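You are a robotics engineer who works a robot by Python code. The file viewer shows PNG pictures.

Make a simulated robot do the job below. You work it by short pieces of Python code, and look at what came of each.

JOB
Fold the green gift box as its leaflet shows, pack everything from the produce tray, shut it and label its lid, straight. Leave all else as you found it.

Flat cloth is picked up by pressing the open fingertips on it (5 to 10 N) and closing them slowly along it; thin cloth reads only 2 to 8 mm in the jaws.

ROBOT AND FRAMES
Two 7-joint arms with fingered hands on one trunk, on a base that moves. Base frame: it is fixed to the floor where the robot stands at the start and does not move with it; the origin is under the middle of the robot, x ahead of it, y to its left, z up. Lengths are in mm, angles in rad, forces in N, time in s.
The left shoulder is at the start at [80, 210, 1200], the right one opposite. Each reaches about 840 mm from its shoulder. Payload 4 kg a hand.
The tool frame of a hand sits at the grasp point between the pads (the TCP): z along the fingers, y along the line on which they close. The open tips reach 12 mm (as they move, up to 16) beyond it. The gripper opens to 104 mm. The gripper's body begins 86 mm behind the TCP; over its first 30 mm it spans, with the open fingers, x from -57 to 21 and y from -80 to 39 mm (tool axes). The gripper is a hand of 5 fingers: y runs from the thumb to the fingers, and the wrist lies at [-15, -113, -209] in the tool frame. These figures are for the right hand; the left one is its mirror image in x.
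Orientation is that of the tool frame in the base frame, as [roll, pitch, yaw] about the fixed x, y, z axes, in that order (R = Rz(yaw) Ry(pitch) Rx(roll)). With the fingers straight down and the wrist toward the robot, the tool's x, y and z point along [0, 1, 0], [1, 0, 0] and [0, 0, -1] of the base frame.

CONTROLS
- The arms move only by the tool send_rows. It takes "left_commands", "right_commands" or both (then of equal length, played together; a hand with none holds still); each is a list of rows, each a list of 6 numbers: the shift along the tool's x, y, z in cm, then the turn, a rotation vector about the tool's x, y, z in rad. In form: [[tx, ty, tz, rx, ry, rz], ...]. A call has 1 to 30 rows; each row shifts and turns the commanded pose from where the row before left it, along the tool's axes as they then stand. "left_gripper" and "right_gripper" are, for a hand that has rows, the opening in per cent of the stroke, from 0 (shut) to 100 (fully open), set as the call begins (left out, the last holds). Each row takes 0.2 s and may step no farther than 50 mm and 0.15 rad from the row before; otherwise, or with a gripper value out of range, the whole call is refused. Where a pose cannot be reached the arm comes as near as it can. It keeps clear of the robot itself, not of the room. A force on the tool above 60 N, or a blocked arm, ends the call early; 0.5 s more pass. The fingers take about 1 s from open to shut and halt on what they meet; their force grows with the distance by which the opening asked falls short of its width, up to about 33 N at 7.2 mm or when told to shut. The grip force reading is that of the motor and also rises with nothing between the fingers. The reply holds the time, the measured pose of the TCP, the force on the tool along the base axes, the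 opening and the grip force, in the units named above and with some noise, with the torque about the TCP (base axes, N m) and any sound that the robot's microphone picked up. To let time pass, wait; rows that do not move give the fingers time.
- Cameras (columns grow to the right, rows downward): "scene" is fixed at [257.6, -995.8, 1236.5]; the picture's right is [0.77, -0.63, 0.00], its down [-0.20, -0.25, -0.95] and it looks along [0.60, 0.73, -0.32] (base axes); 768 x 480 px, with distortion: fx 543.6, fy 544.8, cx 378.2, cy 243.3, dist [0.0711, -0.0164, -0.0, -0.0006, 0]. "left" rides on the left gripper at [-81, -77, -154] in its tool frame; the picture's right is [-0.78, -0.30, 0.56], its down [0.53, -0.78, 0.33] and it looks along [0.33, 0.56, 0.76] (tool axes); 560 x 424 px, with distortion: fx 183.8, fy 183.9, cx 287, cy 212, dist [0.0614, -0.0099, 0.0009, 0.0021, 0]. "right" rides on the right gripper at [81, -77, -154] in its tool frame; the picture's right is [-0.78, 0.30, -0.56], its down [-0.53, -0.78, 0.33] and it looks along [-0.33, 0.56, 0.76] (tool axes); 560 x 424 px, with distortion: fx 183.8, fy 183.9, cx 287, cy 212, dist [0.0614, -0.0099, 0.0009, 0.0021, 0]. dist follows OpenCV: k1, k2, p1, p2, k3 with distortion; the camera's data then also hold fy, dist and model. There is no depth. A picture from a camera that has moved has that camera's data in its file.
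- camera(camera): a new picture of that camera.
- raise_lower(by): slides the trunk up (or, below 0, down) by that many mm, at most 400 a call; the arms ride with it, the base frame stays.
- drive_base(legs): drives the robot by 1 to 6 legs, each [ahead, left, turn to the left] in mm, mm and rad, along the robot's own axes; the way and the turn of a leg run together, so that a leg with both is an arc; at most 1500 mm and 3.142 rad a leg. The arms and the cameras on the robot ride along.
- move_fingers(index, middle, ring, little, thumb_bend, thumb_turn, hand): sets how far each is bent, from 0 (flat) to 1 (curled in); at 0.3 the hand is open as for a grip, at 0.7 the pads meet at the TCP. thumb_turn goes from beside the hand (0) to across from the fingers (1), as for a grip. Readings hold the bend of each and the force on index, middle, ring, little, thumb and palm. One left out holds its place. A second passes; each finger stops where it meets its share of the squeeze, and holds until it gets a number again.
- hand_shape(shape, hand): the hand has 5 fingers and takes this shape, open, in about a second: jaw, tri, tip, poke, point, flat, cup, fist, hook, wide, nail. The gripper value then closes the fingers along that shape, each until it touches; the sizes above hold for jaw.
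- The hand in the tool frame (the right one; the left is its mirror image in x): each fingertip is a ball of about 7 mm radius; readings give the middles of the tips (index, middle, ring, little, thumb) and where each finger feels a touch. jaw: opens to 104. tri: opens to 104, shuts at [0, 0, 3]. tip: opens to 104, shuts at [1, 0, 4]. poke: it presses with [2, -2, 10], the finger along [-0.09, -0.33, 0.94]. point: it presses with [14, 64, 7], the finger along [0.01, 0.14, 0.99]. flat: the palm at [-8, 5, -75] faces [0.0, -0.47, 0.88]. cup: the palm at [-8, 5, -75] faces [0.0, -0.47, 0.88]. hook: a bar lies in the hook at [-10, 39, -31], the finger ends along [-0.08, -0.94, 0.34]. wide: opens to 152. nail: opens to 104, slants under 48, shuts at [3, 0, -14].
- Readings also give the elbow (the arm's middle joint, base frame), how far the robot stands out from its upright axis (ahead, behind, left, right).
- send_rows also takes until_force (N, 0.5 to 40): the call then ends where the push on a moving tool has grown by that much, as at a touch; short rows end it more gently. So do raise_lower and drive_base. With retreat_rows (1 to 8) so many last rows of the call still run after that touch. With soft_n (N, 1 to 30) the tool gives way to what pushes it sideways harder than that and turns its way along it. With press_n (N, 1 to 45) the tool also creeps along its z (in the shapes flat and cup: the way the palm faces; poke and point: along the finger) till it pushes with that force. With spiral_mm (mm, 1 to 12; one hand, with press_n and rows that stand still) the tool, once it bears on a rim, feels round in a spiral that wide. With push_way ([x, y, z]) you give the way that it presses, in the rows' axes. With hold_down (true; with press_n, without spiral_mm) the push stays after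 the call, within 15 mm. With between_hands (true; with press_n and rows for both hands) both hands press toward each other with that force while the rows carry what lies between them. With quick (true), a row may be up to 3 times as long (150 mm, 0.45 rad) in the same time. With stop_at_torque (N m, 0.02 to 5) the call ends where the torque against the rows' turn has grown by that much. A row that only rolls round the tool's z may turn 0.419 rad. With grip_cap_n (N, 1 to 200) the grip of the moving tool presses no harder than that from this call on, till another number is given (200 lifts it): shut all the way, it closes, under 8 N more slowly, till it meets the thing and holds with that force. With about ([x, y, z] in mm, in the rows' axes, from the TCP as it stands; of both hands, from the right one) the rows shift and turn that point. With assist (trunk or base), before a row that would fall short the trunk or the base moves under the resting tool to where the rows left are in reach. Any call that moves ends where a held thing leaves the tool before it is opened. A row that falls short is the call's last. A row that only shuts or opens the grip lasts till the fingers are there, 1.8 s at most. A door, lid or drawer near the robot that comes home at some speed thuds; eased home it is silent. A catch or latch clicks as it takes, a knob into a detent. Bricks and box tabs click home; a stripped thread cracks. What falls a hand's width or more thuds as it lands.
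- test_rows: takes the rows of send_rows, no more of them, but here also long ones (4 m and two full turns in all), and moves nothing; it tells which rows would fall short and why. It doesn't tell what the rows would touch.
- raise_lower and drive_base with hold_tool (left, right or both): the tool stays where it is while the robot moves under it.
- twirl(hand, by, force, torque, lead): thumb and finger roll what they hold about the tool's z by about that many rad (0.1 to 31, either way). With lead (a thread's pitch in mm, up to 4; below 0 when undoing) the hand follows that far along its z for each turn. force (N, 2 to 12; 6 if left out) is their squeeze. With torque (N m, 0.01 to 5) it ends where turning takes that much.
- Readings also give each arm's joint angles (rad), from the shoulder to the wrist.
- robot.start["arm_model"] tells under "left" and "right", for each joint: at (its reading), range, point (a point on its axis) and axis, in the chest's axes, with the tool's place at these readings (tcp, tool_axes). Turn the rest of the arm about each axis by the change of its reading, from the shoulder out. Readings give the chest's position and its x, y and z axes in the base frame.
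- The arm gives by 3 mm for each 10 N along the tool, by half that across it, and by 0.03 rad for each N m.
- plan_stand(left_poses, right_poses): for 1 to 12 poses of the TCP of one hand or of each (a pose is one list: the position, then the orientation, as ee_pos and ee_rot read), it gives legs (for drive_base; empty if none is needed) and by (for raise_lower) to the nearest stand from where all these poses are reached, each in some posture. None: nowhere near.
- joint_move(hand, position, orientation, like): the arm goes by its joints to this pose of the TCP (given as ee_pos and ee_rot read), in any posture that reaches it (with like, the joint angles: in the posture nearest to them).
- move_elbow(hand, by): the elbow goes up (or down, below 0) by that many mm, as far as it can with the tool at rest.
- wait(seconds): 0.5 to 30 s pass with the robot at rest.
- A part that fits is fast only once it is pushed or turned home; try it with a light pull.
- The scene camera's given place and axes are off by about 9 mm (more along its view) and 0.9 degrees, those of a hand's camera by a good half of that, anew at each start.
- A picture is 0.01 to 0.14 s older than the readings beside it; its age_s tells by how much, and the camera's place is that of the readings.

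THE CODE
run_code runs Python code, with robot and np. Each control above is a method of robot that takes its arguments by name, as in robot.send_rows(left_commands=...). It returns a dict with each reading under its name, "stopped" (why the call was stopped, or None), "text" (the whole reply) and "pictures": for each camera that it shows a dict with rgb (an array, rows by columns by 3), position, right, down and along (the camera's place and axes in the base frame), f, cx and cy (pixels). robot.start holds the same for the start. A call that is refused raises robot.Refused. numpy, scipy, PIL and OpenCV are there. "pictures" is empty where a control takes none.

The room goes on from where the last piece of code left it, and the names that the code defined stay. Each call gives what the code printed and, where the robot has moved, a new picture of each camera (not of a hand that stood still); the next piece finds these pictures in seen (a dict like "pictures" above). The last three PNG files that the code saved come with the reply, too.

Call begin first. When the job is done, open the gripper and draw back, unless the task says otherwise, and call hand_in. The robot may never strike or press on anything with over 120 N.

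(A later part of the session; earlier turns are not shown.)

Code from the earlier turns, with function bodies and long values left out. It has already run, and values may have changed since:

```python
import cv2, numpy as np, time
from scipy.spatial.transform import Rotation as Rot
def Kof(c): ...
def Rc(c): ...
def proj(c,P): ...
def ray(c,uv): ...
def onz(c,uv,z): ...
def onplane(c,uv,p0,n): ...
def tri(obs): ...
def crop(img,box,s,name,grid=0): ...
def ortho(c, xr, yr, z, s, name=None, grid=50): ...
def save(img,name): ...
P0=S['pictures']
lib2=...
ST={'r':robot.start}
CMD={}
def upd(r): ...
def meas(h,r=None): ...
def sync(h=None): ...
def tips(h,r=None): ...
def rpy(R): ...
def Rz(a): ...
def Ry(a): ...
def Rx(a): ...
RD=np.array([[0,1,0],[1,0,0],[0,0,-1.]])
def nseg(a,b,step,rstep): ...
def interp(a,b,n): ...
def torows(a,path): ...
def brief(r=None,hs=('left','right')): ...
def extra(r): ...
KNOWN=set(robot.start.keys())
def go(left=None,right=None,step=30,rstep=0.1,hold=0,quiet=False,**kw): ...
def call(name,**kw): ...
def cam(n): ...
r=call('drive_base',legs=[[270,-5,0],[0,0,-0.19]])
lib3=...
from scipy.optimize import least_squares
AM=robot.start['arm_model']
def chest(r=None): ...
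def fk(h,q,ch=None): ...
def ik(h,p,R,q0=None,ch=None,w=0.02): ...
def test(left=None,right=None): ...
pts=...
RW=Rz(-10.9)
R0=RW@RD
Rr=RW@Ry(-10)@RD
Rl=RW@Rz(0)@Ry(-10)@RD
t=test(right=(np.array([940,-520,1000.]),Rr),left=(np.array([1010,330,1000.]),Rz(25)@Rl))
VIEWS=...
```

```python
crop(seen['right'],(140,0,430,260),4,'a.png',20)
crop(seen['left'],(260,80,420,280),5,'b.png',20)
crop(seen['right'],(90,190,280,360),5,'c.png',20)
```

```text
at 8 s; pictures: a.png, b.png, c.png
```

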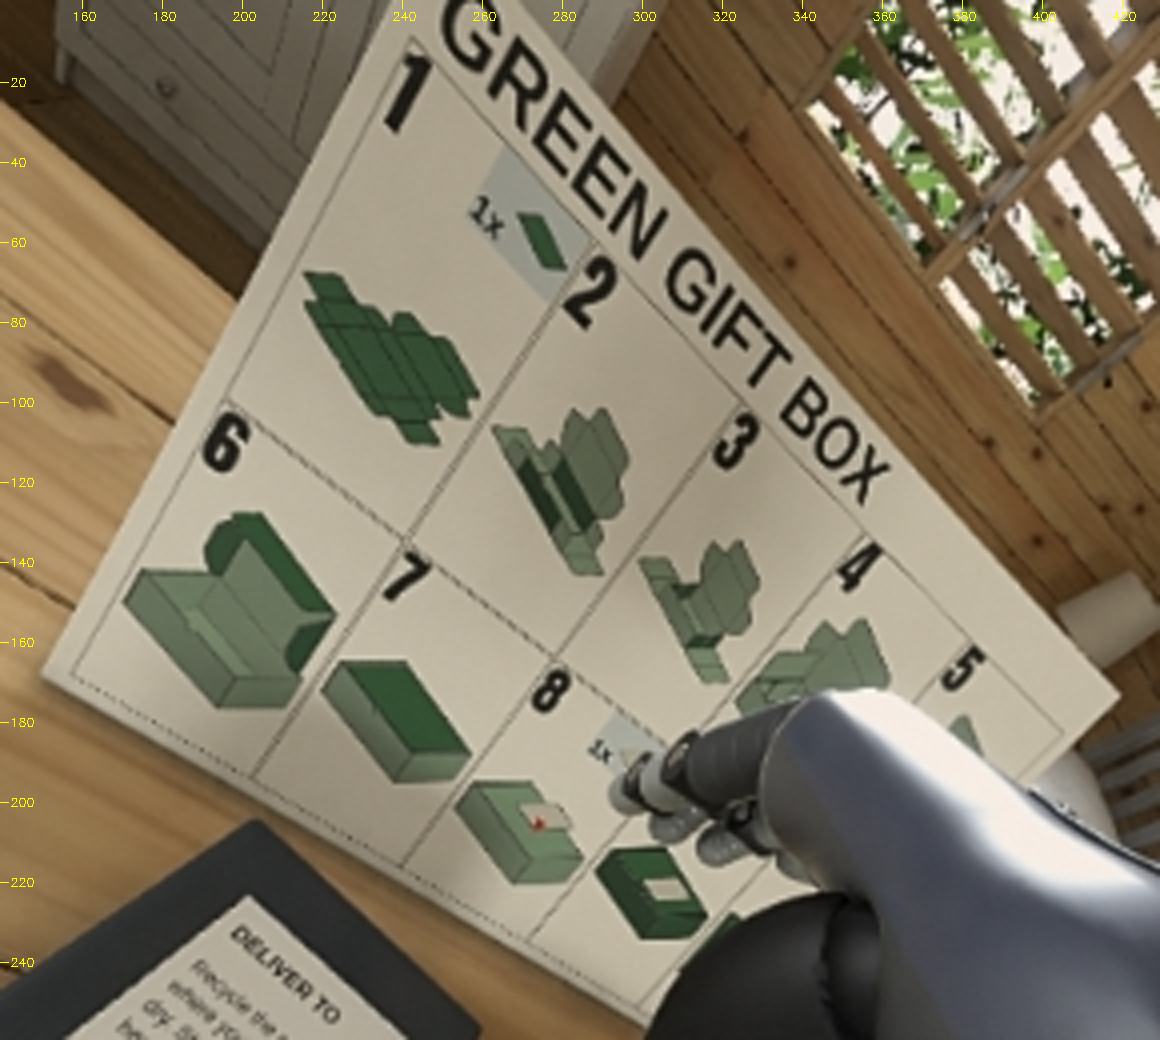

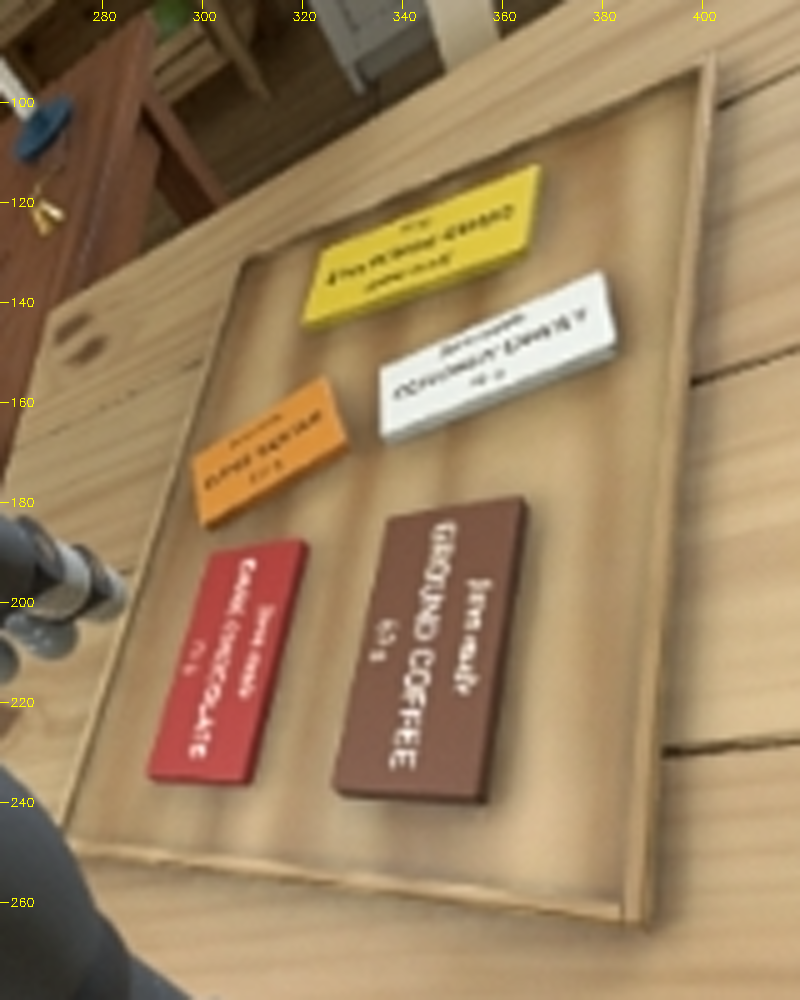

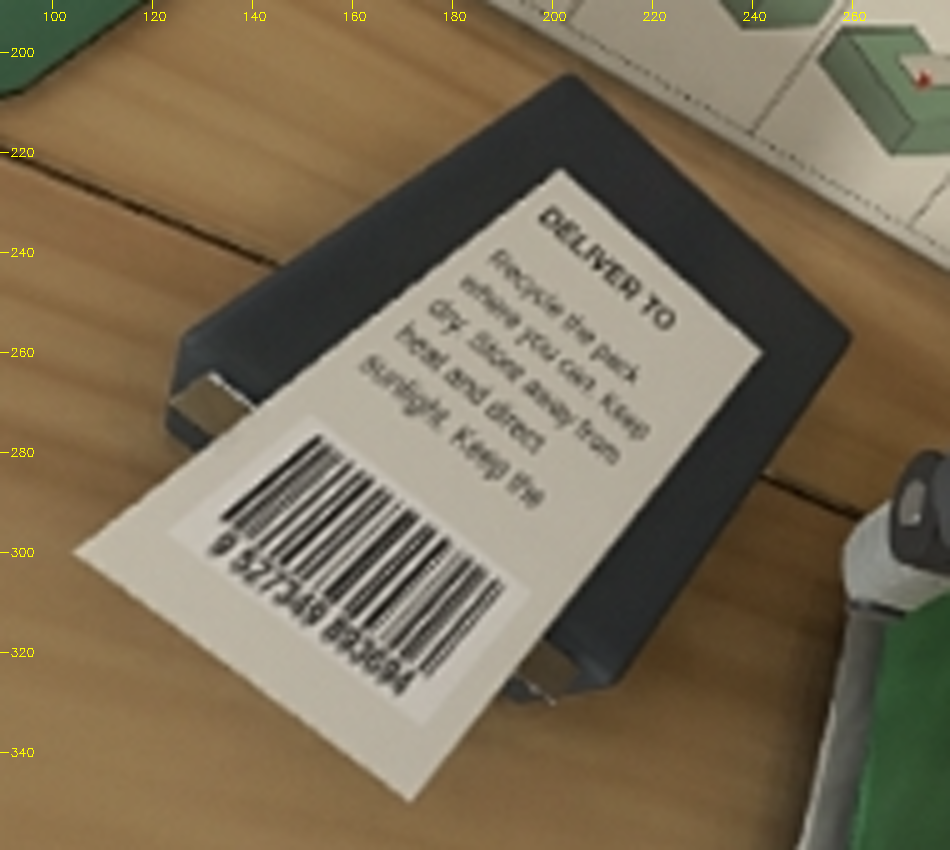

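```python
LEAF=[seen['right']]
t=test(right=(np.array([930,-640,1010.]),RW@Ry(-14)@RD))
if 'every row' in t['text']:
    go(right=(np.array([930,-640,1010.]),RW@Ry(-14)@RD),quiet=True); LEAF.append(cam('right')); VIEWS.append(('right',LEAF[-1]))
seq=[((np.array([900,200,980.]),Rz(-20)@R0),(np.array([860,-400,990.]),Rz(20)@R0)),
     ((np.array([860,120,930.]),Rz(-50)@R0),(np.array([800,-330,940.]),Rz(50)@R0)),
     ((np.array([900,50,920.]),RW@Ry(-15)@RD),(np.array([850,-270,920.]),RW@Ry(-15)@RD)),
     ((np.array([800,80,930.]),RW@Rx(-25)@RD),(np.array([760,-290,930.]),RW@Rx(25)@RD)),
     ((np.array([950,120,950.]),Rz(-30)@RW@Rx(15)@RD),(np.array([900,-330,980.]),Rz(30)@RW@Rx(-15)@RD)),
     ((np.array([800,100,960.]),Rz(10)@R0),(np.array([750,-280,960.]),Rz(-10)@R0))]
for l,r_ in seq:
    t=robot.test_rows(left_commands=torows(CMD['left'],[l]),right_commands=torows(CMD['right'],[r_]))
    if 'every row' not in t['text']: print(t['text']); continue
    go(left=l,right=r_,hold=2)
    VIEWS+=[(h,cam(h)) for h in('left','right')]
crop(LEAF[-1],(140,0,430,260),4,'a.png',20)
```

```text
TEST right hand would fall short: row 1 (row 1: joint 4 at its end (1 is at the shoulder); short by 8.0 mm and 0.0 rad; no clear posture reaches the last pose from here; it does with the base 100.0 mm ahead and 0.0 to the left; it does with the tool turned by [-0.419, -0.297, -0.087] rad about the base axes; with assist the robot looks for a place from which the rows are in reach)
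right fingertips at the last pose, as now bent (base frame): [[985.0, -645.0, 1023.0], [983.0, -662.0, 1023.0], [979.0, -678.0, 1027.0], [969.0, -692.0, 1045.0], [872.0, -629.0, 996.0]]
   >> left_mean force: [-0.28, -0.07, -0.18] | right_mean force: [0.35, 0.14, -0.19] | left joints allow a turn about the tool's z of: [1.571, -2.793] | right joints allow a turn about the tool's z of: [2.269, -1.047]
  left [901.  200.3 980. ] [3.141, -0.004, 1.028] F [0.3, 0.1, -0.3] w 103.7 ff [0.0, 0.0, 0.1, 0.0, 0.1, 0.0]  err [1.  0.3 0. ] 0.005
  right [ 858.3 -399.6  991.4] [3.14, 0.003, 1.728] F [-0.1, -0.8, -0.5] w 103.7 ff [0.0, 0.0, 0.1, 0.0, 0.0, 0.1]  err [-1.7  0.4  1.4] 0.004
   >> left_mean force: [0.17, 0.19, -0.54] | right_mean force: [0.1, 0.45, 0.46] | left joints allow a turn about the tool's z of: [1.745, -3.665] | right joints allow a turn about the tool's z of: [3.316, -1.396]
  left [859.2 120.2 930.7] [3.137, -0.003, 0.51] F [-0.7, -0.5, -0.5] w 103.7 ff [0.1, 0.0, 0.0, 0.0, 0.0, 0.1]  err [-0.8  0.2  0.7] 0.006
  right [ 797.  -331.   942.3] [3.141, 0.002, 2.25] F [0.2, 1.1, -0.1] w 103.7 ff [0.0, 0.1, 0.1, 0.1, 0.1, 0.0]  err [-3.  -1.   2.3] 0.004
   >> left_mean force: [-0.11, -0.05, -0.04] | right_mean force: [0.01, -0.12, 0.02] | left joints allow a turn about the tool's z of: [3.142, -2.967] | right joints allow a turn about the tool's z of: [2.793, -3.142]
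  left [901.7  49.  921.6] [2.881, 0.002, 1.378] F [-0.6, 0.4, -0.4] w 103.7 ff [0.0, 0.0, 0.1, 0.1, 0.0, 0.0]  err [ 1.7 -1.   1.6] 0.003
  right [ 846.1 -269.7  919.8] [2.876, -0.003, 1.387] F [-0.7, -0.4, -0.3] w 103.7 ff [0.1, 0.0, 0.1, 0.0, 0.0, 0.0]  err [-3.9  0.3 -0.2] 0.008
   >> left_mean force: [-0.37, 0.19, -0.29] | right_mean force: [-0.24, 0.14, 0.27] | left joints allow a turn about the tool's z of: [3.142, -1.047] | right joints allow a turn about the tool's z of: [1.047, -2.967]
  left [799.9  79.5 931.2] [3.139, 0.435, 1.38] F [0.0, -0.4, 0.1] w 103.7 ff [0.0, 0.0, 0.0, 0.0, 0.1, 0.0]  err [-0.1 -0.5  1.2] 0.003
  right [ 756.4 -290.   932.1] [-3.141, -0.432, 1.383] F [-0.2, -0.5, 0.2] w 103.7 ff [0.0, 0.0, 0.1, 0.0, 0.0, 0.0]  err [-3.6  0.   2.1] 0.005
   >> left_mean force: [-0.26, 0.14, -0.25] | right_mean force: [0.58, -0.24, 0.05] | left joints allow a turn about the tool's z of: [1.396, -2.618] | right joints allow a turn about the tool's z of: [2.269, -1.047]
  left [950.4 120.8 952.1] [-3.138, -0.261, 0.859] F [0.3, -0.5, 0.6] w 103.7 ff [0.0, 0.1, 0.1, 0.0, 0.0, 0.0]  err [0.4 0.8 2.1] 0.005
  right [ 897.  -330.4  982.5] [-3.139, 0.258, 1.904] F [0.4, -0.7, 0.0] w 103.7 ff [0.0, 0.1, 0.0, 0.1, 0.0, 0.1]  err [-3.  -0.4  2.5] 0.005
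   >> left_mean force: [-0.36, -0.23, -0.25] | right_mean force: [-0.11, -0.05, -0.18] | left joints allow a turn about the tool's z of: [3.665, -3.142] | right joints allow a turn about the tool's z of: [0.524, -3.665]
  left [799.3 100.1 961.7] [-3.141, -0.001, 1.554] F [0.0, -1.0, 0.3] w 103.7 ff [0.0, 0.0, 0.0, 0.0, 0.0, 0.0]  err [-0.7  0.1  1.7] 0.002
  right [ 746.5 -280.2  962. ] [3.14, 0.007, 1.207] F [0.1, -0.1, -0.2] w 103.7 ff [0.0, 0.0, 0.1, 0.0, 0.0, 0.1]  err [-3.5 -0.2  2. ] 0.007
at 22 s; pictures: scene, right, left, a.png
```

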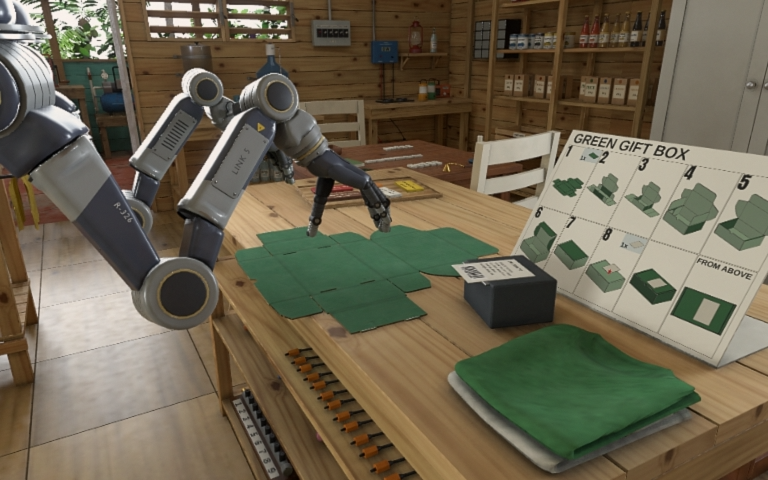

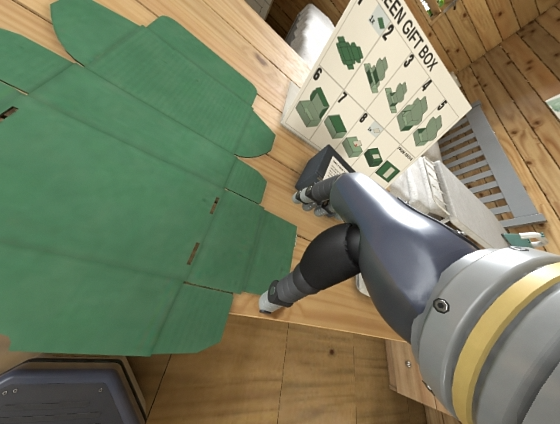

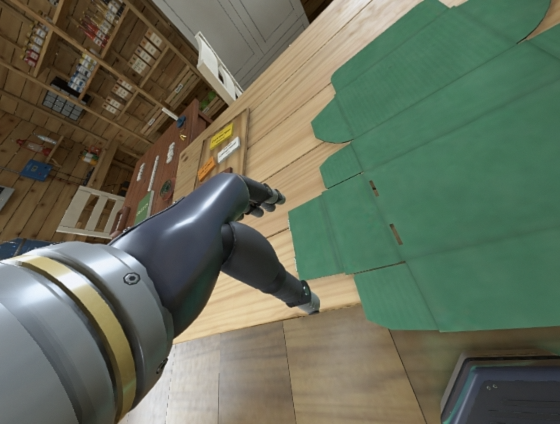

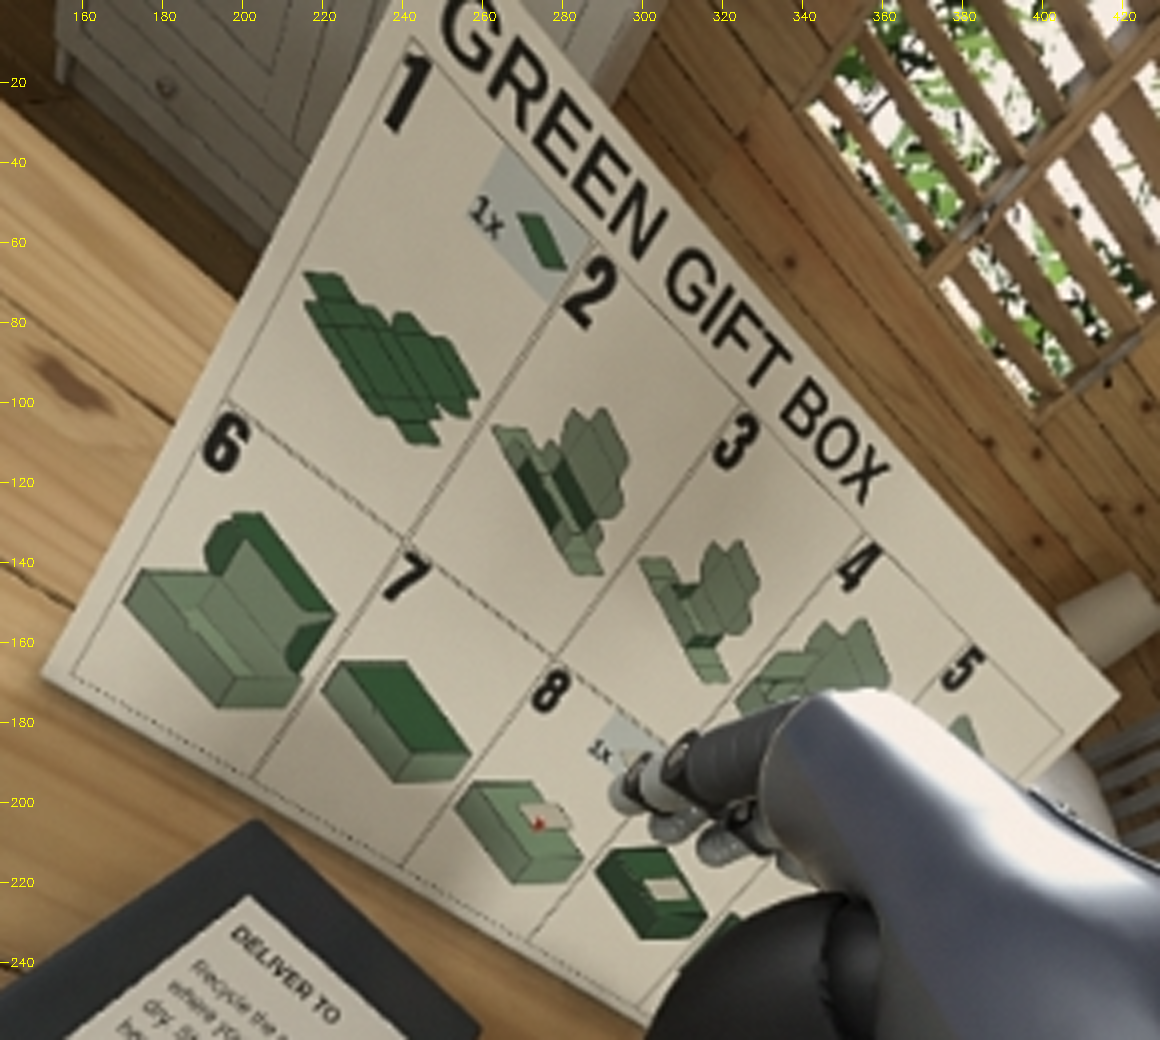

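```python
sync()
VIEWS.append(('scene',P0['scene']))
def handmask(h):
    m=np.full((424,560),255,np.uint8)
    poly=np.array([(285,185),(340,165),(375,170),(470,235),(560,240),(560,424),(410,424),(400,350),(355,290),(320,295),(275,322),(252,315),(252,290),(300,245),(305,222),(285,205)])
    if h=='left': poly=np.c_[576-poly[:,0],poly[:,1]]; poly[poly[:,0]<20,0]=0
    cv2.fillPoly(m,[poly.astype(np.int32)],0); return m
CAL={k:np.zeros(6) for k in('left','right','scene')}
def fix(n,c,x=None):
    x=CAL[n] if x is None else x
    R=Rc(c); R2=Rot.from_rotvec(x[3:]/1000).as_matrix()@R
    d=dict(c); d['position']=c['position']+x[:3]@R; d['right'],d['down'],d['along']=R2; return d
XR=(680,1450);YR=(-800,560)
def tablemask(X,Y):
    u=(X-815)*0.982-(Y+110)*0.189; v=(X-815)*0.189+(Y+110)*0.982
    m=(u>-75)&(u<640)&(v>-620)&(v<680)
    m&=~((v<-255)&(u>120)); m&=~(v<-380)
    m&=~((v>310)&(u>110))
    return m
def orth2(n,c,z):
    c2=fix(n,c)
    xs=np.arange(XR[1],XR[0],-1.);ys=np.arange(YR[1],YR[0],-1.)
    X,Y=np.meshgrid(xs,ys,indexing='ij')
    uv=proj(c2,np.c_[X.ravel(),Y.ravel(),np.full(X.size,z)]).astype(np.float32)
    a,b=uv[:,0].reshape(X.shape),uv[:,1].reshape(X.shape)
    o=cv2.remap(c['rgb'],a,b,cv2.INTER_CUBIC)
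    m=cv2.remap(handmask(n) if n!='scene' else np.full((480,768),255,np.uint8),a,b,cv2.INTER_NEAREST)>0
    res=np.minimum(np.hypot(np.gradient(a,axis=0),np.gradient(b,axis=0)),np.hypot(np.gradient(a,axis=1),np.gradient(b,axis=1)))
    m&=tablemask(X,Y)&(res>(0.2 if n!='scene' else 0.08))
    g=np.log(cv2.cvtColor(o,cv2.COLOR_RGB2GRAY).astype(np.float32)+10)
    g=cv2.GaussianBlur(g,(0,0),1.5)-cv2.GaussianBlur(g,(0,0),7)
    return g,cv2.erode(m.astype(np.uint8),np.ones((9,9)))>0,c2
def match(z,sr):
    O=[orth2(n,c,z) for n,c in VIEWS];M=[]
    w=22
    for i in range(len(O)):
        g,m,c2=O[i]
        mm=cv2.erode(m.astype(np.uint8),np.ones((2*w+1,2*w+1)),borderValue=0)
        f=cv2.goodFeaturesToTrack(g,80,0.01,25,mask=mm,blockSize=15)
        if f is None: continue
        for x,y in f.reshape(-1,2).astype(int):
            T=g[y-w:y+w+1,x-w:x+w+1]
            for j in range(len(O)):
                if j==i: continue
                g2,m2,c3=O[j]
                if y-w-sr<0 or x-w-sr<0 or y+w+sr>=g.shape[0] or x+w+sr>=g.shape[1]: continue
                if not m2[y-w:y+w+1,x-w:x+w+1].all(): continue
                Rm=cv2.matchTemplate(g2[y-w-sr:y+w+sr+1,x-w-sr:x+w+sr+1],T,cv2.TM_CCOEFF_NORMED)
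                _,mx,_,(a,b)=cv2.minMaxLoc(Rm)
                if mx<0.8 or a in(0,2*sr) or b in(0,2*sr): continue
                H=np.array([[Rm[b,a-1]-2*mx+Rm[b,a+1],(Rm[b+1,a+1]+Rm[b-1,a-1]-Rm[b+1,a-1]-Rm[b-1,a+1])/4],[0,Rm[b-1,a]-2*mx+Rm[b+1,a]]]);H[1,0]=H[0,1]
                if np.linalg.eigvalsh(-H)[0]<0.008: continue
                d=-np.linalg.solve(H,[(Rm[b,a+1]-Rm[b,a-1])/2,(Rm[b+1,a]-Rm[b-1,a])/2])
                x2,y2=x+a-sr+d[0],y+b-sr+d[1]
                M.append((i,j,proj(c2,[XR[1]-y,YR[1]-x,z])[0],proj(c3,[XR[1]-y2,YR[1]-x2,z])[0]))
    return M
def solve(M,z0,zfix=None):
    I=np.array([m[0] for m in M]);J=np.array([m[1] for m in M]);A=np.array([m[2] for m in M]);B=np.array([m[3] for m in M])
    names=['left','right','scene'];nv=len(VIEWS)
    def f(x):
        z=x[18];PA=np.zeros((len(M),3));PB=PA.copy()
        for k,(n,c) in enumerate(VIEWS):
            q=names.index(n);c2=fix(n,c,x[6*q:6*q+6]+x[19+6*k:25+6*k])
            if (I==k).any(): PA[I==k]=onz(c2,A[I==k],z)
            if (J==k).any(): PB[J==k]=onz(c2,B[J==k],z)
        return np.r_[(PA-PB)[:,:2].ravel()/1.5,x[:12]/6,x[12:18]/12,x[19:]/np.tile([.4,.4,.4,1,1,1],nv),0 if zfix is None else (z-zfix)*10]
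    x0=np.r_[CAL['left'],CAL['right'],CAL['scene'],z0,np.zeros(6*nv)]
    s=least_squares(f,x0,loss='soft_l1',max_nfev=25)
    for q,n in enumerate(names): CAL[n]=s.x[6*q:6*q+6]
    e=np.linalg.norm(s.fun[:2*len(M)].reshape(-1,2),axis=1)*1.5
    print(len(M),'z',s.x[18],'med err',np.median(e),CAL,'scene n',((I==nv-1)|(J==nv-1)).sum())
    return s.x[18]
t0=time.time()
z=822
M=match(z,18);z=solve(M,z);print(time.time()-t0)
```

```text
4230 z 824.2424662758418 med err 0.6381049075149519 {'left': array([-1.7 ,  3.02, -8.72,  0.57,  4.96, -4.13]), 'right': array([-0.61, -0.27, -7.68, 15.02,  3.98,  0.87]), 'scene': array([ 0., -0.,  0.,  0., -0., -0.])} scene n 0
69.88121175765991
at 22 s; pictures: none, as the robot has not moved
```

```python
KNOWN|={'left_mean force','right_mean force',"left joints allow a turn about the tool's z of","right joints allow a turn about the tool's z of"}
go(left=(np.array([860,290,900.]),R0))
go(left=(np.array([860,290,848.]),R0),hold=3)
r=go(left=(np.array([860,290,822.]),R0),step=2,until_force=3)
print(r['text']);print(tips('left'))
r=call('wait',seconds=0.6);print(r['left_mean force'],r['left_finger forces']);print(tips('left'))
```

```text
left [861.2 290.1 898.5] [-3.14, 0.005, 1.38] F [-0.1, -0.3, 0.4] w 103.7 ff [0.0, 0.0, 0.0, 0.1, 0.0, 0.0]  err [ 1.2  0.1 -1.5] 0.005
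  left [861.  289.7 846.7] [-3.14, 0.005, 1.38] F [0.4, -0.3, -0.3] w 103.7 ff [0.0, 0.1, 0.0, 0.1, 0.0, 0.0]  err [ 1.  -0.3 -1.3] 0.005
   >> STOP:stopped in row 10 (left hand): the force on the tool changed by as much as was asked; the commanded pose now lies on the row's line, as far along as the tool got | left_touch: [-, [10.2, 61.6, 12.4], -, -, -] | stopped in row 10 (left hand): the force on the tool changed by as much as was asked; the commanded pose now lies on the row's line, as far along as the tool got
  left [859.9 289.1 831.1] [3.141, 0.005, 1.38] F [0.6, -0.6, 0.4] w 103.7 ff [0.1, 0.7, 0.1, 0.0, 0.0, 0.1]  err [0. 0. 0.] 0.000
time: 27.6
left_ee_pos: [859.9, 289.1, 831.1]
left_ee_rot: [3.141, 0.005, 1.38]
left_wrist_force: [0.6, -0.6, 0.4]
left_ft_torque: [-0.02, -0.06, 0.0]
left_gripper_width: 103.7
left_gripper_force: 0.1
left_shape: jaw
left_bend: [0.3, 0.3, 0.3, 0.3, 0.3, 0.97]
left_finger forces: [0.1, 0.7, 0.1, 0.0, 0.0, 0.1]
left_fingertips: [[-5.6, 57.5, 2.5], [11.4, 58.9, 4.5], [28.2, 59.2, 0.1], [42.7, 56.9, -19.0], [0.0, -58.9, 1.5]]
left_touch: [-, [10.2, 61.6, 12.4], -, -, -]
left_joint angles: [0.419, 0.457, 0.197, 1.468, 0.281, -1.382, -0.597]
left_elbow: [503.4, 208.3, 922.1]
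right_ee_pos: [746.5, -279.8, 962.2]
right_ee_rot: [3.14, 0.007, 1.207]
right_wrist_force: [-1.1, 0.2, 0.0]
right_ft_torque: [-0.01, -0.03, -0.01]
right_gripper_width: 103.7
right_gripper_force: 0.1
right_shape: jaw
right_bend: [0.3, 0.3, 0.3, 0.3, 0.3, 0.97]
right_finger forces: [0.0, 0.0, 0.0, 0.0, 0.0, 0.0]
right_fingertips: [[5.9, 58.3, 3.0], [-10.8, 59.3, 4.6], [-27.8, 59.2, 0.4], [-42.7, 57.4, -19.1], [-0.5, -59.0, 2.2]]
right_joint angles: [0.312, 0.62, -0.532, 1.864, 0.058, -1.801, 0.433]
right_elbow: [443.4, -312.8, 944.0]
left joints allow a turn about the tool's z of: [1.92, -2.967]
trunk travel left (down, up): [-575.0, 265.0]
robot x, y, heading: [267.0, -8.9, -0.191]
stands out: [601.0, 270.0, 466.0, 329.0]
chest position: [272.5, -6.2, 1199.2]
chest axes: [[0.9823, -0.1873, -0.0024], [0.1873, 0.9823, -0.0003], [0.0024, -0.0001, 1.0]]
stopped in row 10 (left hand): the force on the tool changed by as much as was asked; the commanded pose now lies on the row's line, as far along as the tool got
[[915.29 272.68 828.66]
 [919.89 289.1  826.58]
 [923.37 305.56 830.89]
 [923.87 320.33 849.92]
 [802.07 300.26 829.57]]
   >> left_touch: [-, [9.7, 62.0, 12.5], -, -, -]
[-0.23, -0.18, 0.78] [0.1, 0.7, 0.0, 0.0, 0.0, 0.0]
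[[915.39 272.68 828.76]
 [919.99 289.1  826.68]
 [923.47 305.56 830.99]
 [923.97 320.33 850.02]
 [802.17 300.26 829.67]]
at 28 s; pictures: scene, left
```

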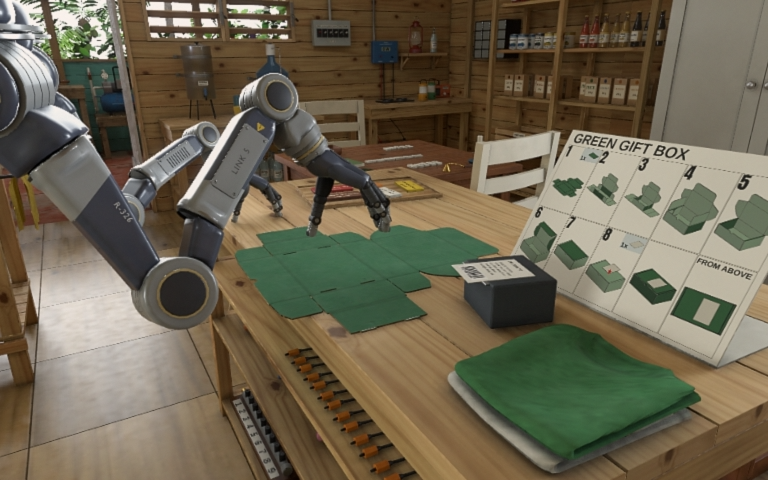

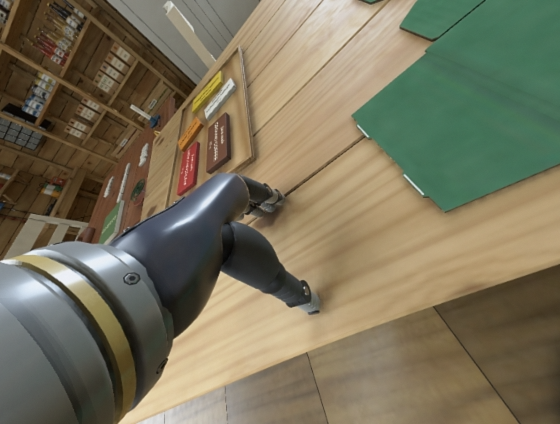

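```python
KNOWN|={'left_touch_'}
VIEWS.insert(len(VIEWS)-1,('left',seen['left']))
go(left=(np.array([860,290,900.]),R0))
ZT=818.7
M=[(i if i<len(VIEWS)-2 else i+1,j if j<len(VIEWS)-2 else j+1,a,b) for i,j,a,b in M]
def isgreen(c,uv):
    x,y=int(round(uv[0])),int(round(uv[1]));p=c['rgb'][max(0,y-3):y+4,max(0,x-3):x+4].reshape(-1,3).astype(int)
    return (p[:,1]>p[:,0]+12).mean() if len(p) else 0
def solve(M,zt,it=20):
    I=np.array([m[0] for m in M]);J=np.array([m[1] for m in M]);A=np.array([m[2] for m in M]);B=np.array([m[3] for m in M])
    G=np.array([isgreen(VIEWS[m[0]][1],m[2])>0.2 for m in M])
    names=['left','right','scene'];nv=len(VIEWS)
    NA=np.zeros((len(M),3));NB=NA.copy()
    for k,(n,c) in enumerate(VIEWS):
        if (I==k).any(): NA[I==k]=ray(c,A[I==k])@Rc(c).T
        if (J==k).any(): NB[J==k]=ray(c,B[J==k])@Rc(c).T
    sc_=(I==nv-1)|(J==nv-1)
    def f(x):
        z=zt+G*x[18]
        cs=[fix(n,c,x[6*names.index(n):6*names.index(n)+6]+x[19+6*k:25+6*k]) for k,(n,c) in enumerate(VIEWS)]
        Rs=np.array([[c['right'],c['down'],c['along']] for c in cs]);Ps=np.array([c['position'] for c in cs])
        def hit(I,N):
            d=np.einsum('ni,nij->nj',N,Rs[I]);return Ps[I]+d*((z-Ps[I][:,2])/d[:,2])[:,None]
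        return np.r_[((hit(I,NA)-hit(J,NB))[:,:2]/np.where(sc_,4,3)[:,None]).ravel(),x[:12]/5,x[12:18]/12,x[19:]/np.tile([.3,.3,.3,.7,.7,.7],nv)]
    x0=np.r_[CAL['left'],CAL['right'],CAL['scene'],2,np.zeros(6*nv)]
    s=least_squares(f,x0,loss='soft_l1',f_scale=0.4,max_nfev=it)
    for q,n in enumerate(names): CAL[n]=s.x[6*q:6*q+6]
    e=np.linalg.norm(s.fun[:2*len(M)].reshape(-1,2),axis=1)*3
    print(len(M),'green dz',s.x[18],'med err',np.median(e),CAL,'scene n',sc_.sum(),np.median(e[sc_]) if sc_.any() else '')
    print(np.abs(s.x[19:].reshape(-1,6)).mean(0))
solve(M,ZT)
# first guess for the scene camera from the blank's corners
PP=[tri([(fix('right',P0['right']),v[0]),(fix('left',P0['left']),v[1])])[0] for v in pts.values()];print(np.array(PP))
UV=np.array([v[2] for v in pts.values()])
s=least_squares(lambda x:np.r_[(proj(fix('scene',P0['scene'],x),PP)-UV).ravel(),x/10],np.zeros(6));CAL['scene']=s.x;print(s.x,s.fun[:12])
```

```text
left [861.8 289.2 901.6] [3.139, -0.003, 1.382] F [0.2, -0.1, -0.1] w 103.7 ff [0.1, 0.1, 0.1, 0.1, 0.0, 0.1]  err [ 1.8 -0.8  1.6] 0.004
4230 green dz 1.053227796424262 med err 0.6117355975537886 {'left': array([-0.04,  4.14, -5.89,  0.77,  6.62, -3.2 ]), 'right': array([-2.04,  0.84, -5.04, 15.12,  1.89,  1.08]), 'scene': array([-0., -0., -0.,  0.,  0., -0.])} scene n 0 
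[0.35 0.25 0.22 0.69 0.31 0.33]
Traceback (most recent call last):
  File "code12", line 34, in <module>
    PP=[tri([(fix('right',P0['right']),v[0]),(fix('left',P0['left']),v[1])])[0] for v in pts.values()];print(np.array(PP))
                                                                                         ^^^^^^^^^^
AttributeError: 'numpy.ndarray' object has no attribute 'values'
at 29 s; pictures: scene, left
```

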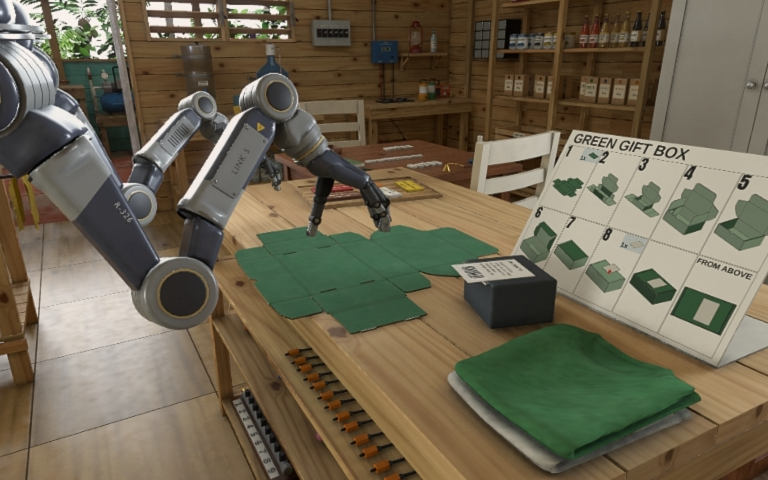

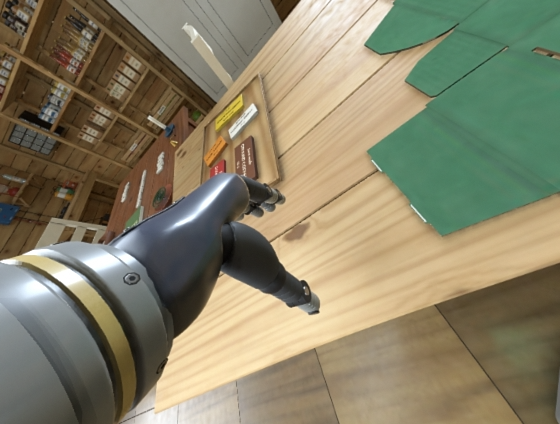

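```python
M=match(ZT+1,8);solve(M,ZT)
ortho(fix('scene',P0['scene']),(600,1300),(-500,300),ZT+2,1.4,'a.png',100)
ortho(fix(*VIEWS[-4]),(600,1300),(-500,300),ZT+2,1.4,'b.png',100)
ortho(fix(*VIEWS[-3]),(600,1300),(-500,300),ZT+2,1.4,'c.png',100)
```

```text
4345 green dz 1.0038317098994713 med err 0.6017518898364548 {'left': array([-0.05,  4.18, -5.65,  0.53,  6.54, -3.18]), 'right': array([-2.32,  0.68, -4.9 , 15.36,  1.58,  0.84]), 'scene': array([-0., -0.,  0.,  0.,  0., -0.])} scene n 0 
[0.38 0.27 0.23 0.65 0.36 0.32]
at 29 s; pictures: a.png, b.png, c.png
```

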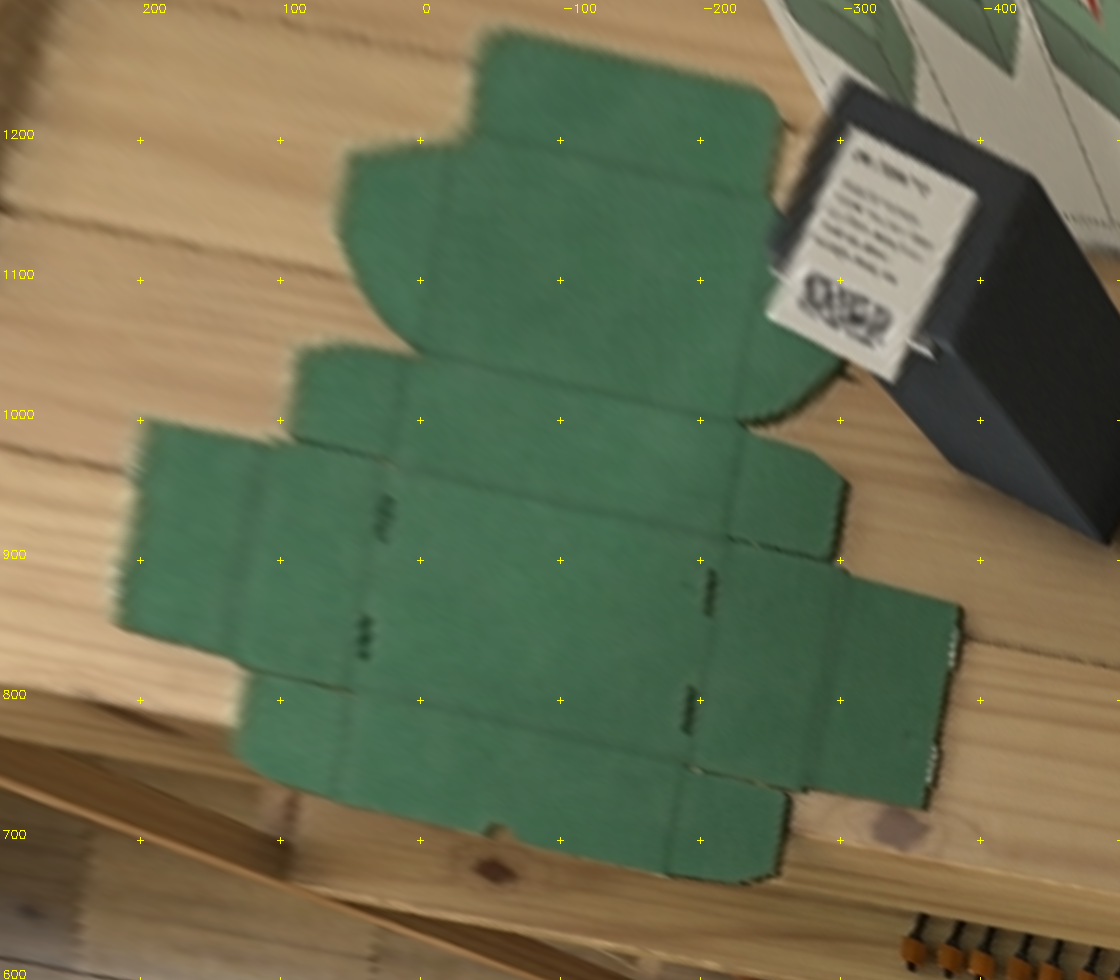

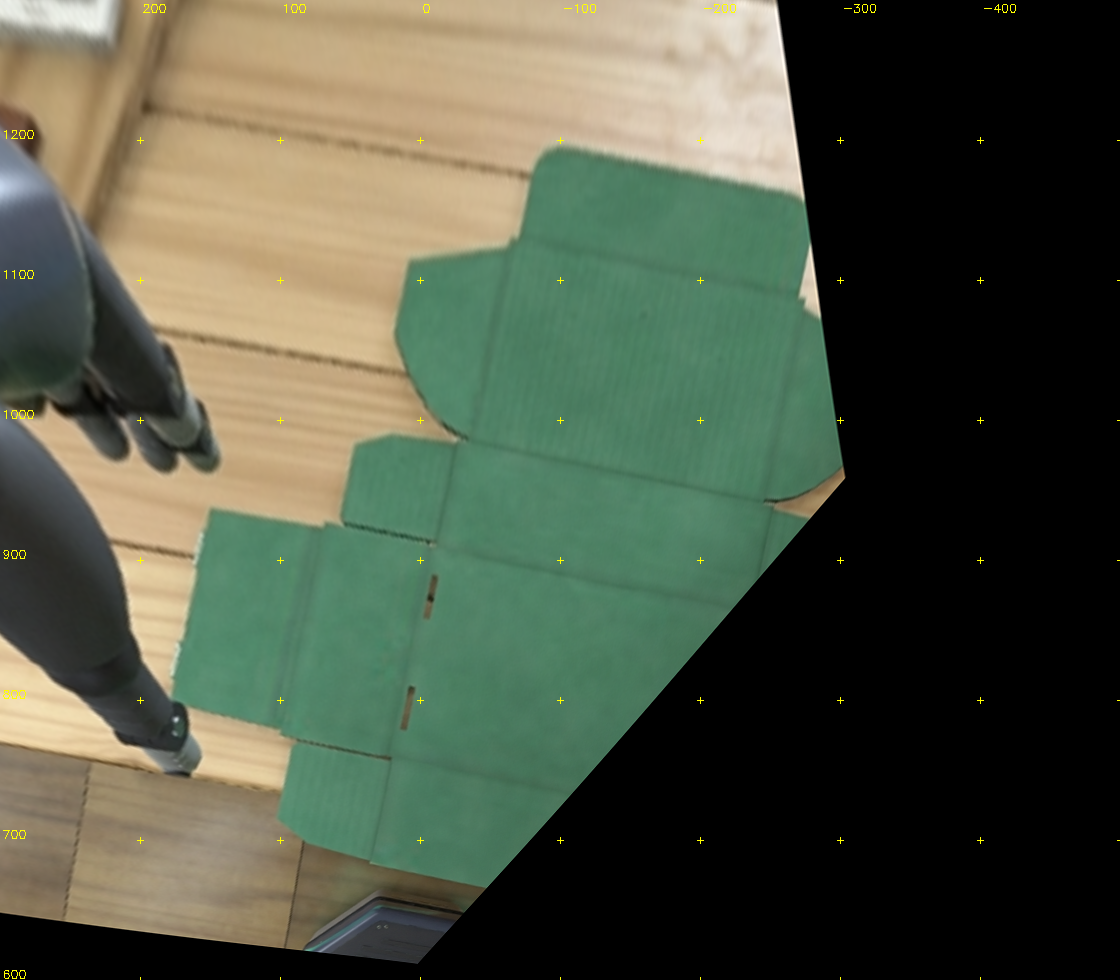

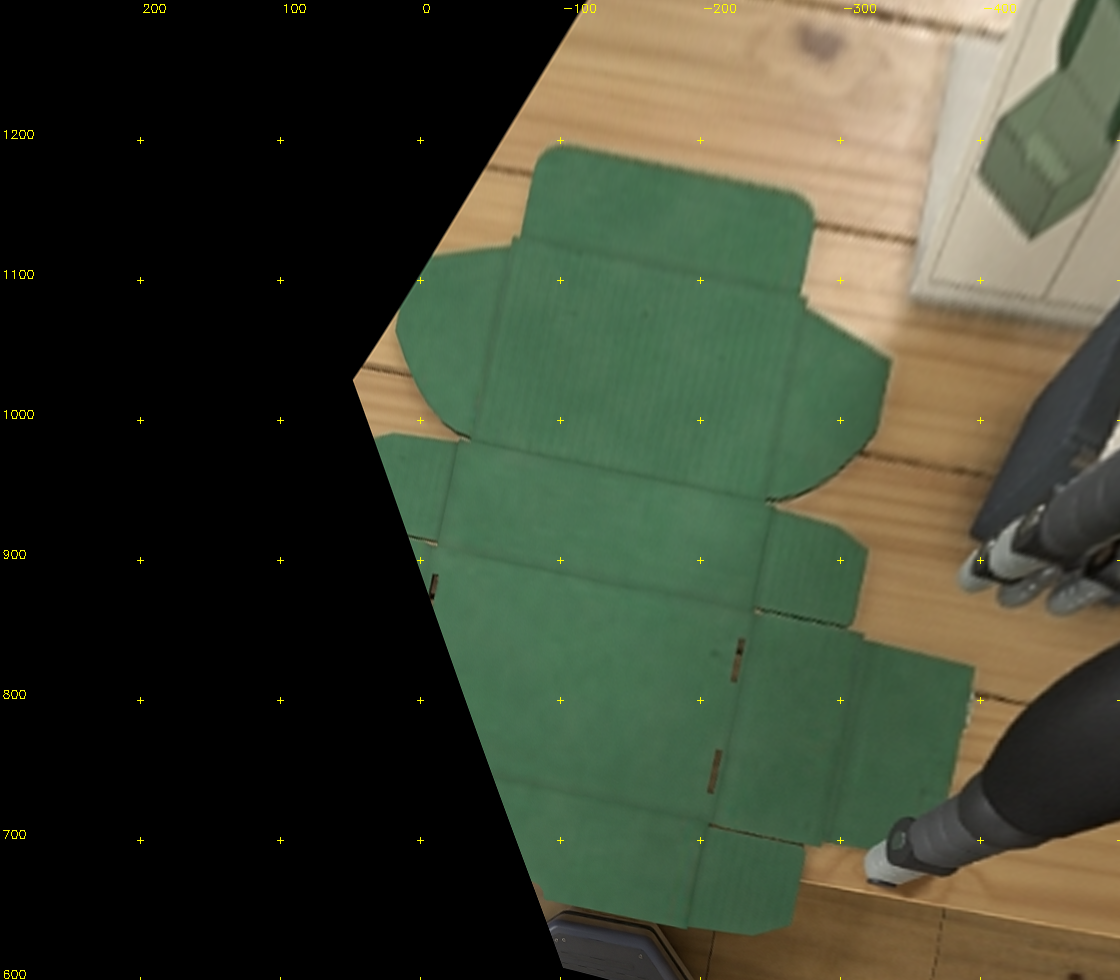

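```python
PP=np.array([[796,176,ZT+2],[936,150,ZT+2],[760,20,ZT+2],[710,-207,ZT+2],[865,-239,ZT+2],[911,-12,ZT+2],[824,-395,ZT+2]])
UV=np.array([(256,234),(310.3,225.5),(272.8,255.3),(310.8,295.8),(386.5,278.5),(338,243.8),(426.8,314.2)])
s=least_squares(lambda x:np.r_[(proj(fix('scene',P0['scene'],x),PP)-UV).ravel(),x/10],np.zeros(6));CAL['scene']=s.x;print(s.x,s.fun[:14])
M=match(ZT+1,10);solve(M,ZT)
lib4=r'''
WO=np.array([811.5,-109.5,818.7]);WR=Rz(-12.0)
def toW(p): return (np.array(p,float)-WO)@WR
def toB(p): return np.array(p,float)@WR.T+WO
def meas(h,r=None):
    r=r or ST['r']
    return toW(r[h+'_ee_pos']),WR.T@Rot.from_euler('xyz',r[h+'_ee_rot']).as_matrix()
def chest(r=None):
    r=r or ST['r']; return toW(r['chest position']),WR.T@np.array(r['chest axes'],float).T
def wc(n,c):
    d=fix(n,c); d['position']=toW(d['position'])
    for k in('right','down','along'): d[k]=d[k]@WR
    d['name']=n
    return d
def cam(n): return wc(n,robot.camera(camera=n)['pictures'][n])
def force(h,r=None):
    r=r or ST['r']; return np.array(r.get(h+'_mean force',r[h+'_wrist_force']))@WR
def brief(r=None,hs=('left','right')):
    r=r or ST['r']
    for h in hs:
        p,R=meas(h,r)
        e=' err %s'%(np.round(p-CMD[h][0],1))
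        print(' ',h[0].upper(),np.round(p,1),'F',np.round(force(h,r),1),'w',r[h+'_gripper_width'],'ff',r[h+'_finger forces'],e)
def jm(h,p,R,like=None):
    a=dict(hand=h,position=[float(x) for x in toB(p)],orientation=[float(x) for x in rpy(WR@R)])
    if like is not None: a['like']=[float(x) for x in like]
    r=call('joint_move',**a); brief(r,(h,)); return r
'''
open('lib4.py','w').write(lib4);exec(lib4);call('wait',seconds=0.5);sync();brief()
WV=[wc(*v) for v in VIEWS]
def mosaic(cs,xr,yr,z,s,name,grid=50):
    xs=np.arange(xr[1],xr[0],-1/s);ys=np.arange(yr[1],yr[0],-1/s);X,Y=np.meshgrid(xs,ys,indexing='ij')
    acc=np.zeros(X.shape+(3,));ws=np.zeros(X.shape)+1e-12
    for c in cs:
        uv=proj(c,np.c_[X.ravel(),Y.ravel(),np.full(X.size,z)]).astype(np.float32);a,b=uv[:,0].reshape(X.shape),uv[:,1].reshape(X.shape)
        o=cv2.remap(c['rgb'],a,b,cv2.INTER_CUBIC);m=cv2.remap(handmask(c['name']),a,b,cv2.INTER_NEAREST)>0
        d=np.linalg.norm(np.stack([X,Y,X*0+z],-1)-c['position'],axis=-1)
        w=m*(200/d)**8; acc+=o*w[...,None];ws+=w
    o=(acc/ws[...,None]).astype(np.uint8).copy()
    for x in range(int(np.ceil(xr[0]/grid))*grid,int(xr[1]),grid):
        r=int(round((xr[1]-x)*s));cv2.putText(o,str(x),(2,r-2),0,0.4,(255,255,0),1)
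        for y in range(int(np.ceil(yr[0]/grid))*grid,int(yr[1]),grid):
            q=int(round((yr[1]-y)*s));cv2.drawMarker(o,(q,r),(255,255,0),cv2.MARKER_CROSS,7,1);cv2.putText(o,str(y),(q+2,12),0,0.4,(255,255,0),1)
    save(o,name)
mosaic(WV[:-1],(-170,400),(-310,310),2,2,'a.png')
ortho(WV[-1],(-170,400),(-310,310),2,2,'b.png')
```

```text
[-15.81   0.91  -3.29  14.75  10.4   -1.09] [-0.78  0.26  0.15  0.17  0.54 -0.18 -1.23 -0.48  0.07  0.74  0.96  0.35  0.14 -0.59]
4747 green dz 1.049488344570599 med err 0.6165848240338735 {'left': array([-0.06,  4.22, -5.62,  0.46,  6.4 , -3.06]), 'right': array([-2.29,  0.7 , -4.87, 15.25,  1.62,  1.05]), 'scene': array([-13.01,   0.57,  -2.08,  16.42,  11.03,  -6.24])} scene n 363 0.8960314030830502
[0.4  0.28 0.23 0.64 0.37 0.33]
  L [-33.6 400.5  82.4] F [0.2 0.1 0.3] w 103.7 ff [0.0, 0.0, 0.1, 0.1, 0.1, 0.1]  err [0. 0. 0.]
  R [ -28.2 -180.   143.6] F [-0.3  0.2 -0.1] w 103.7 ff [0.0, 0.0, 0.0, 0.0, 0.0, 0.0]  err [0. 0. 0.]
at 30 s; pictures: scene, a.png, b.png
```

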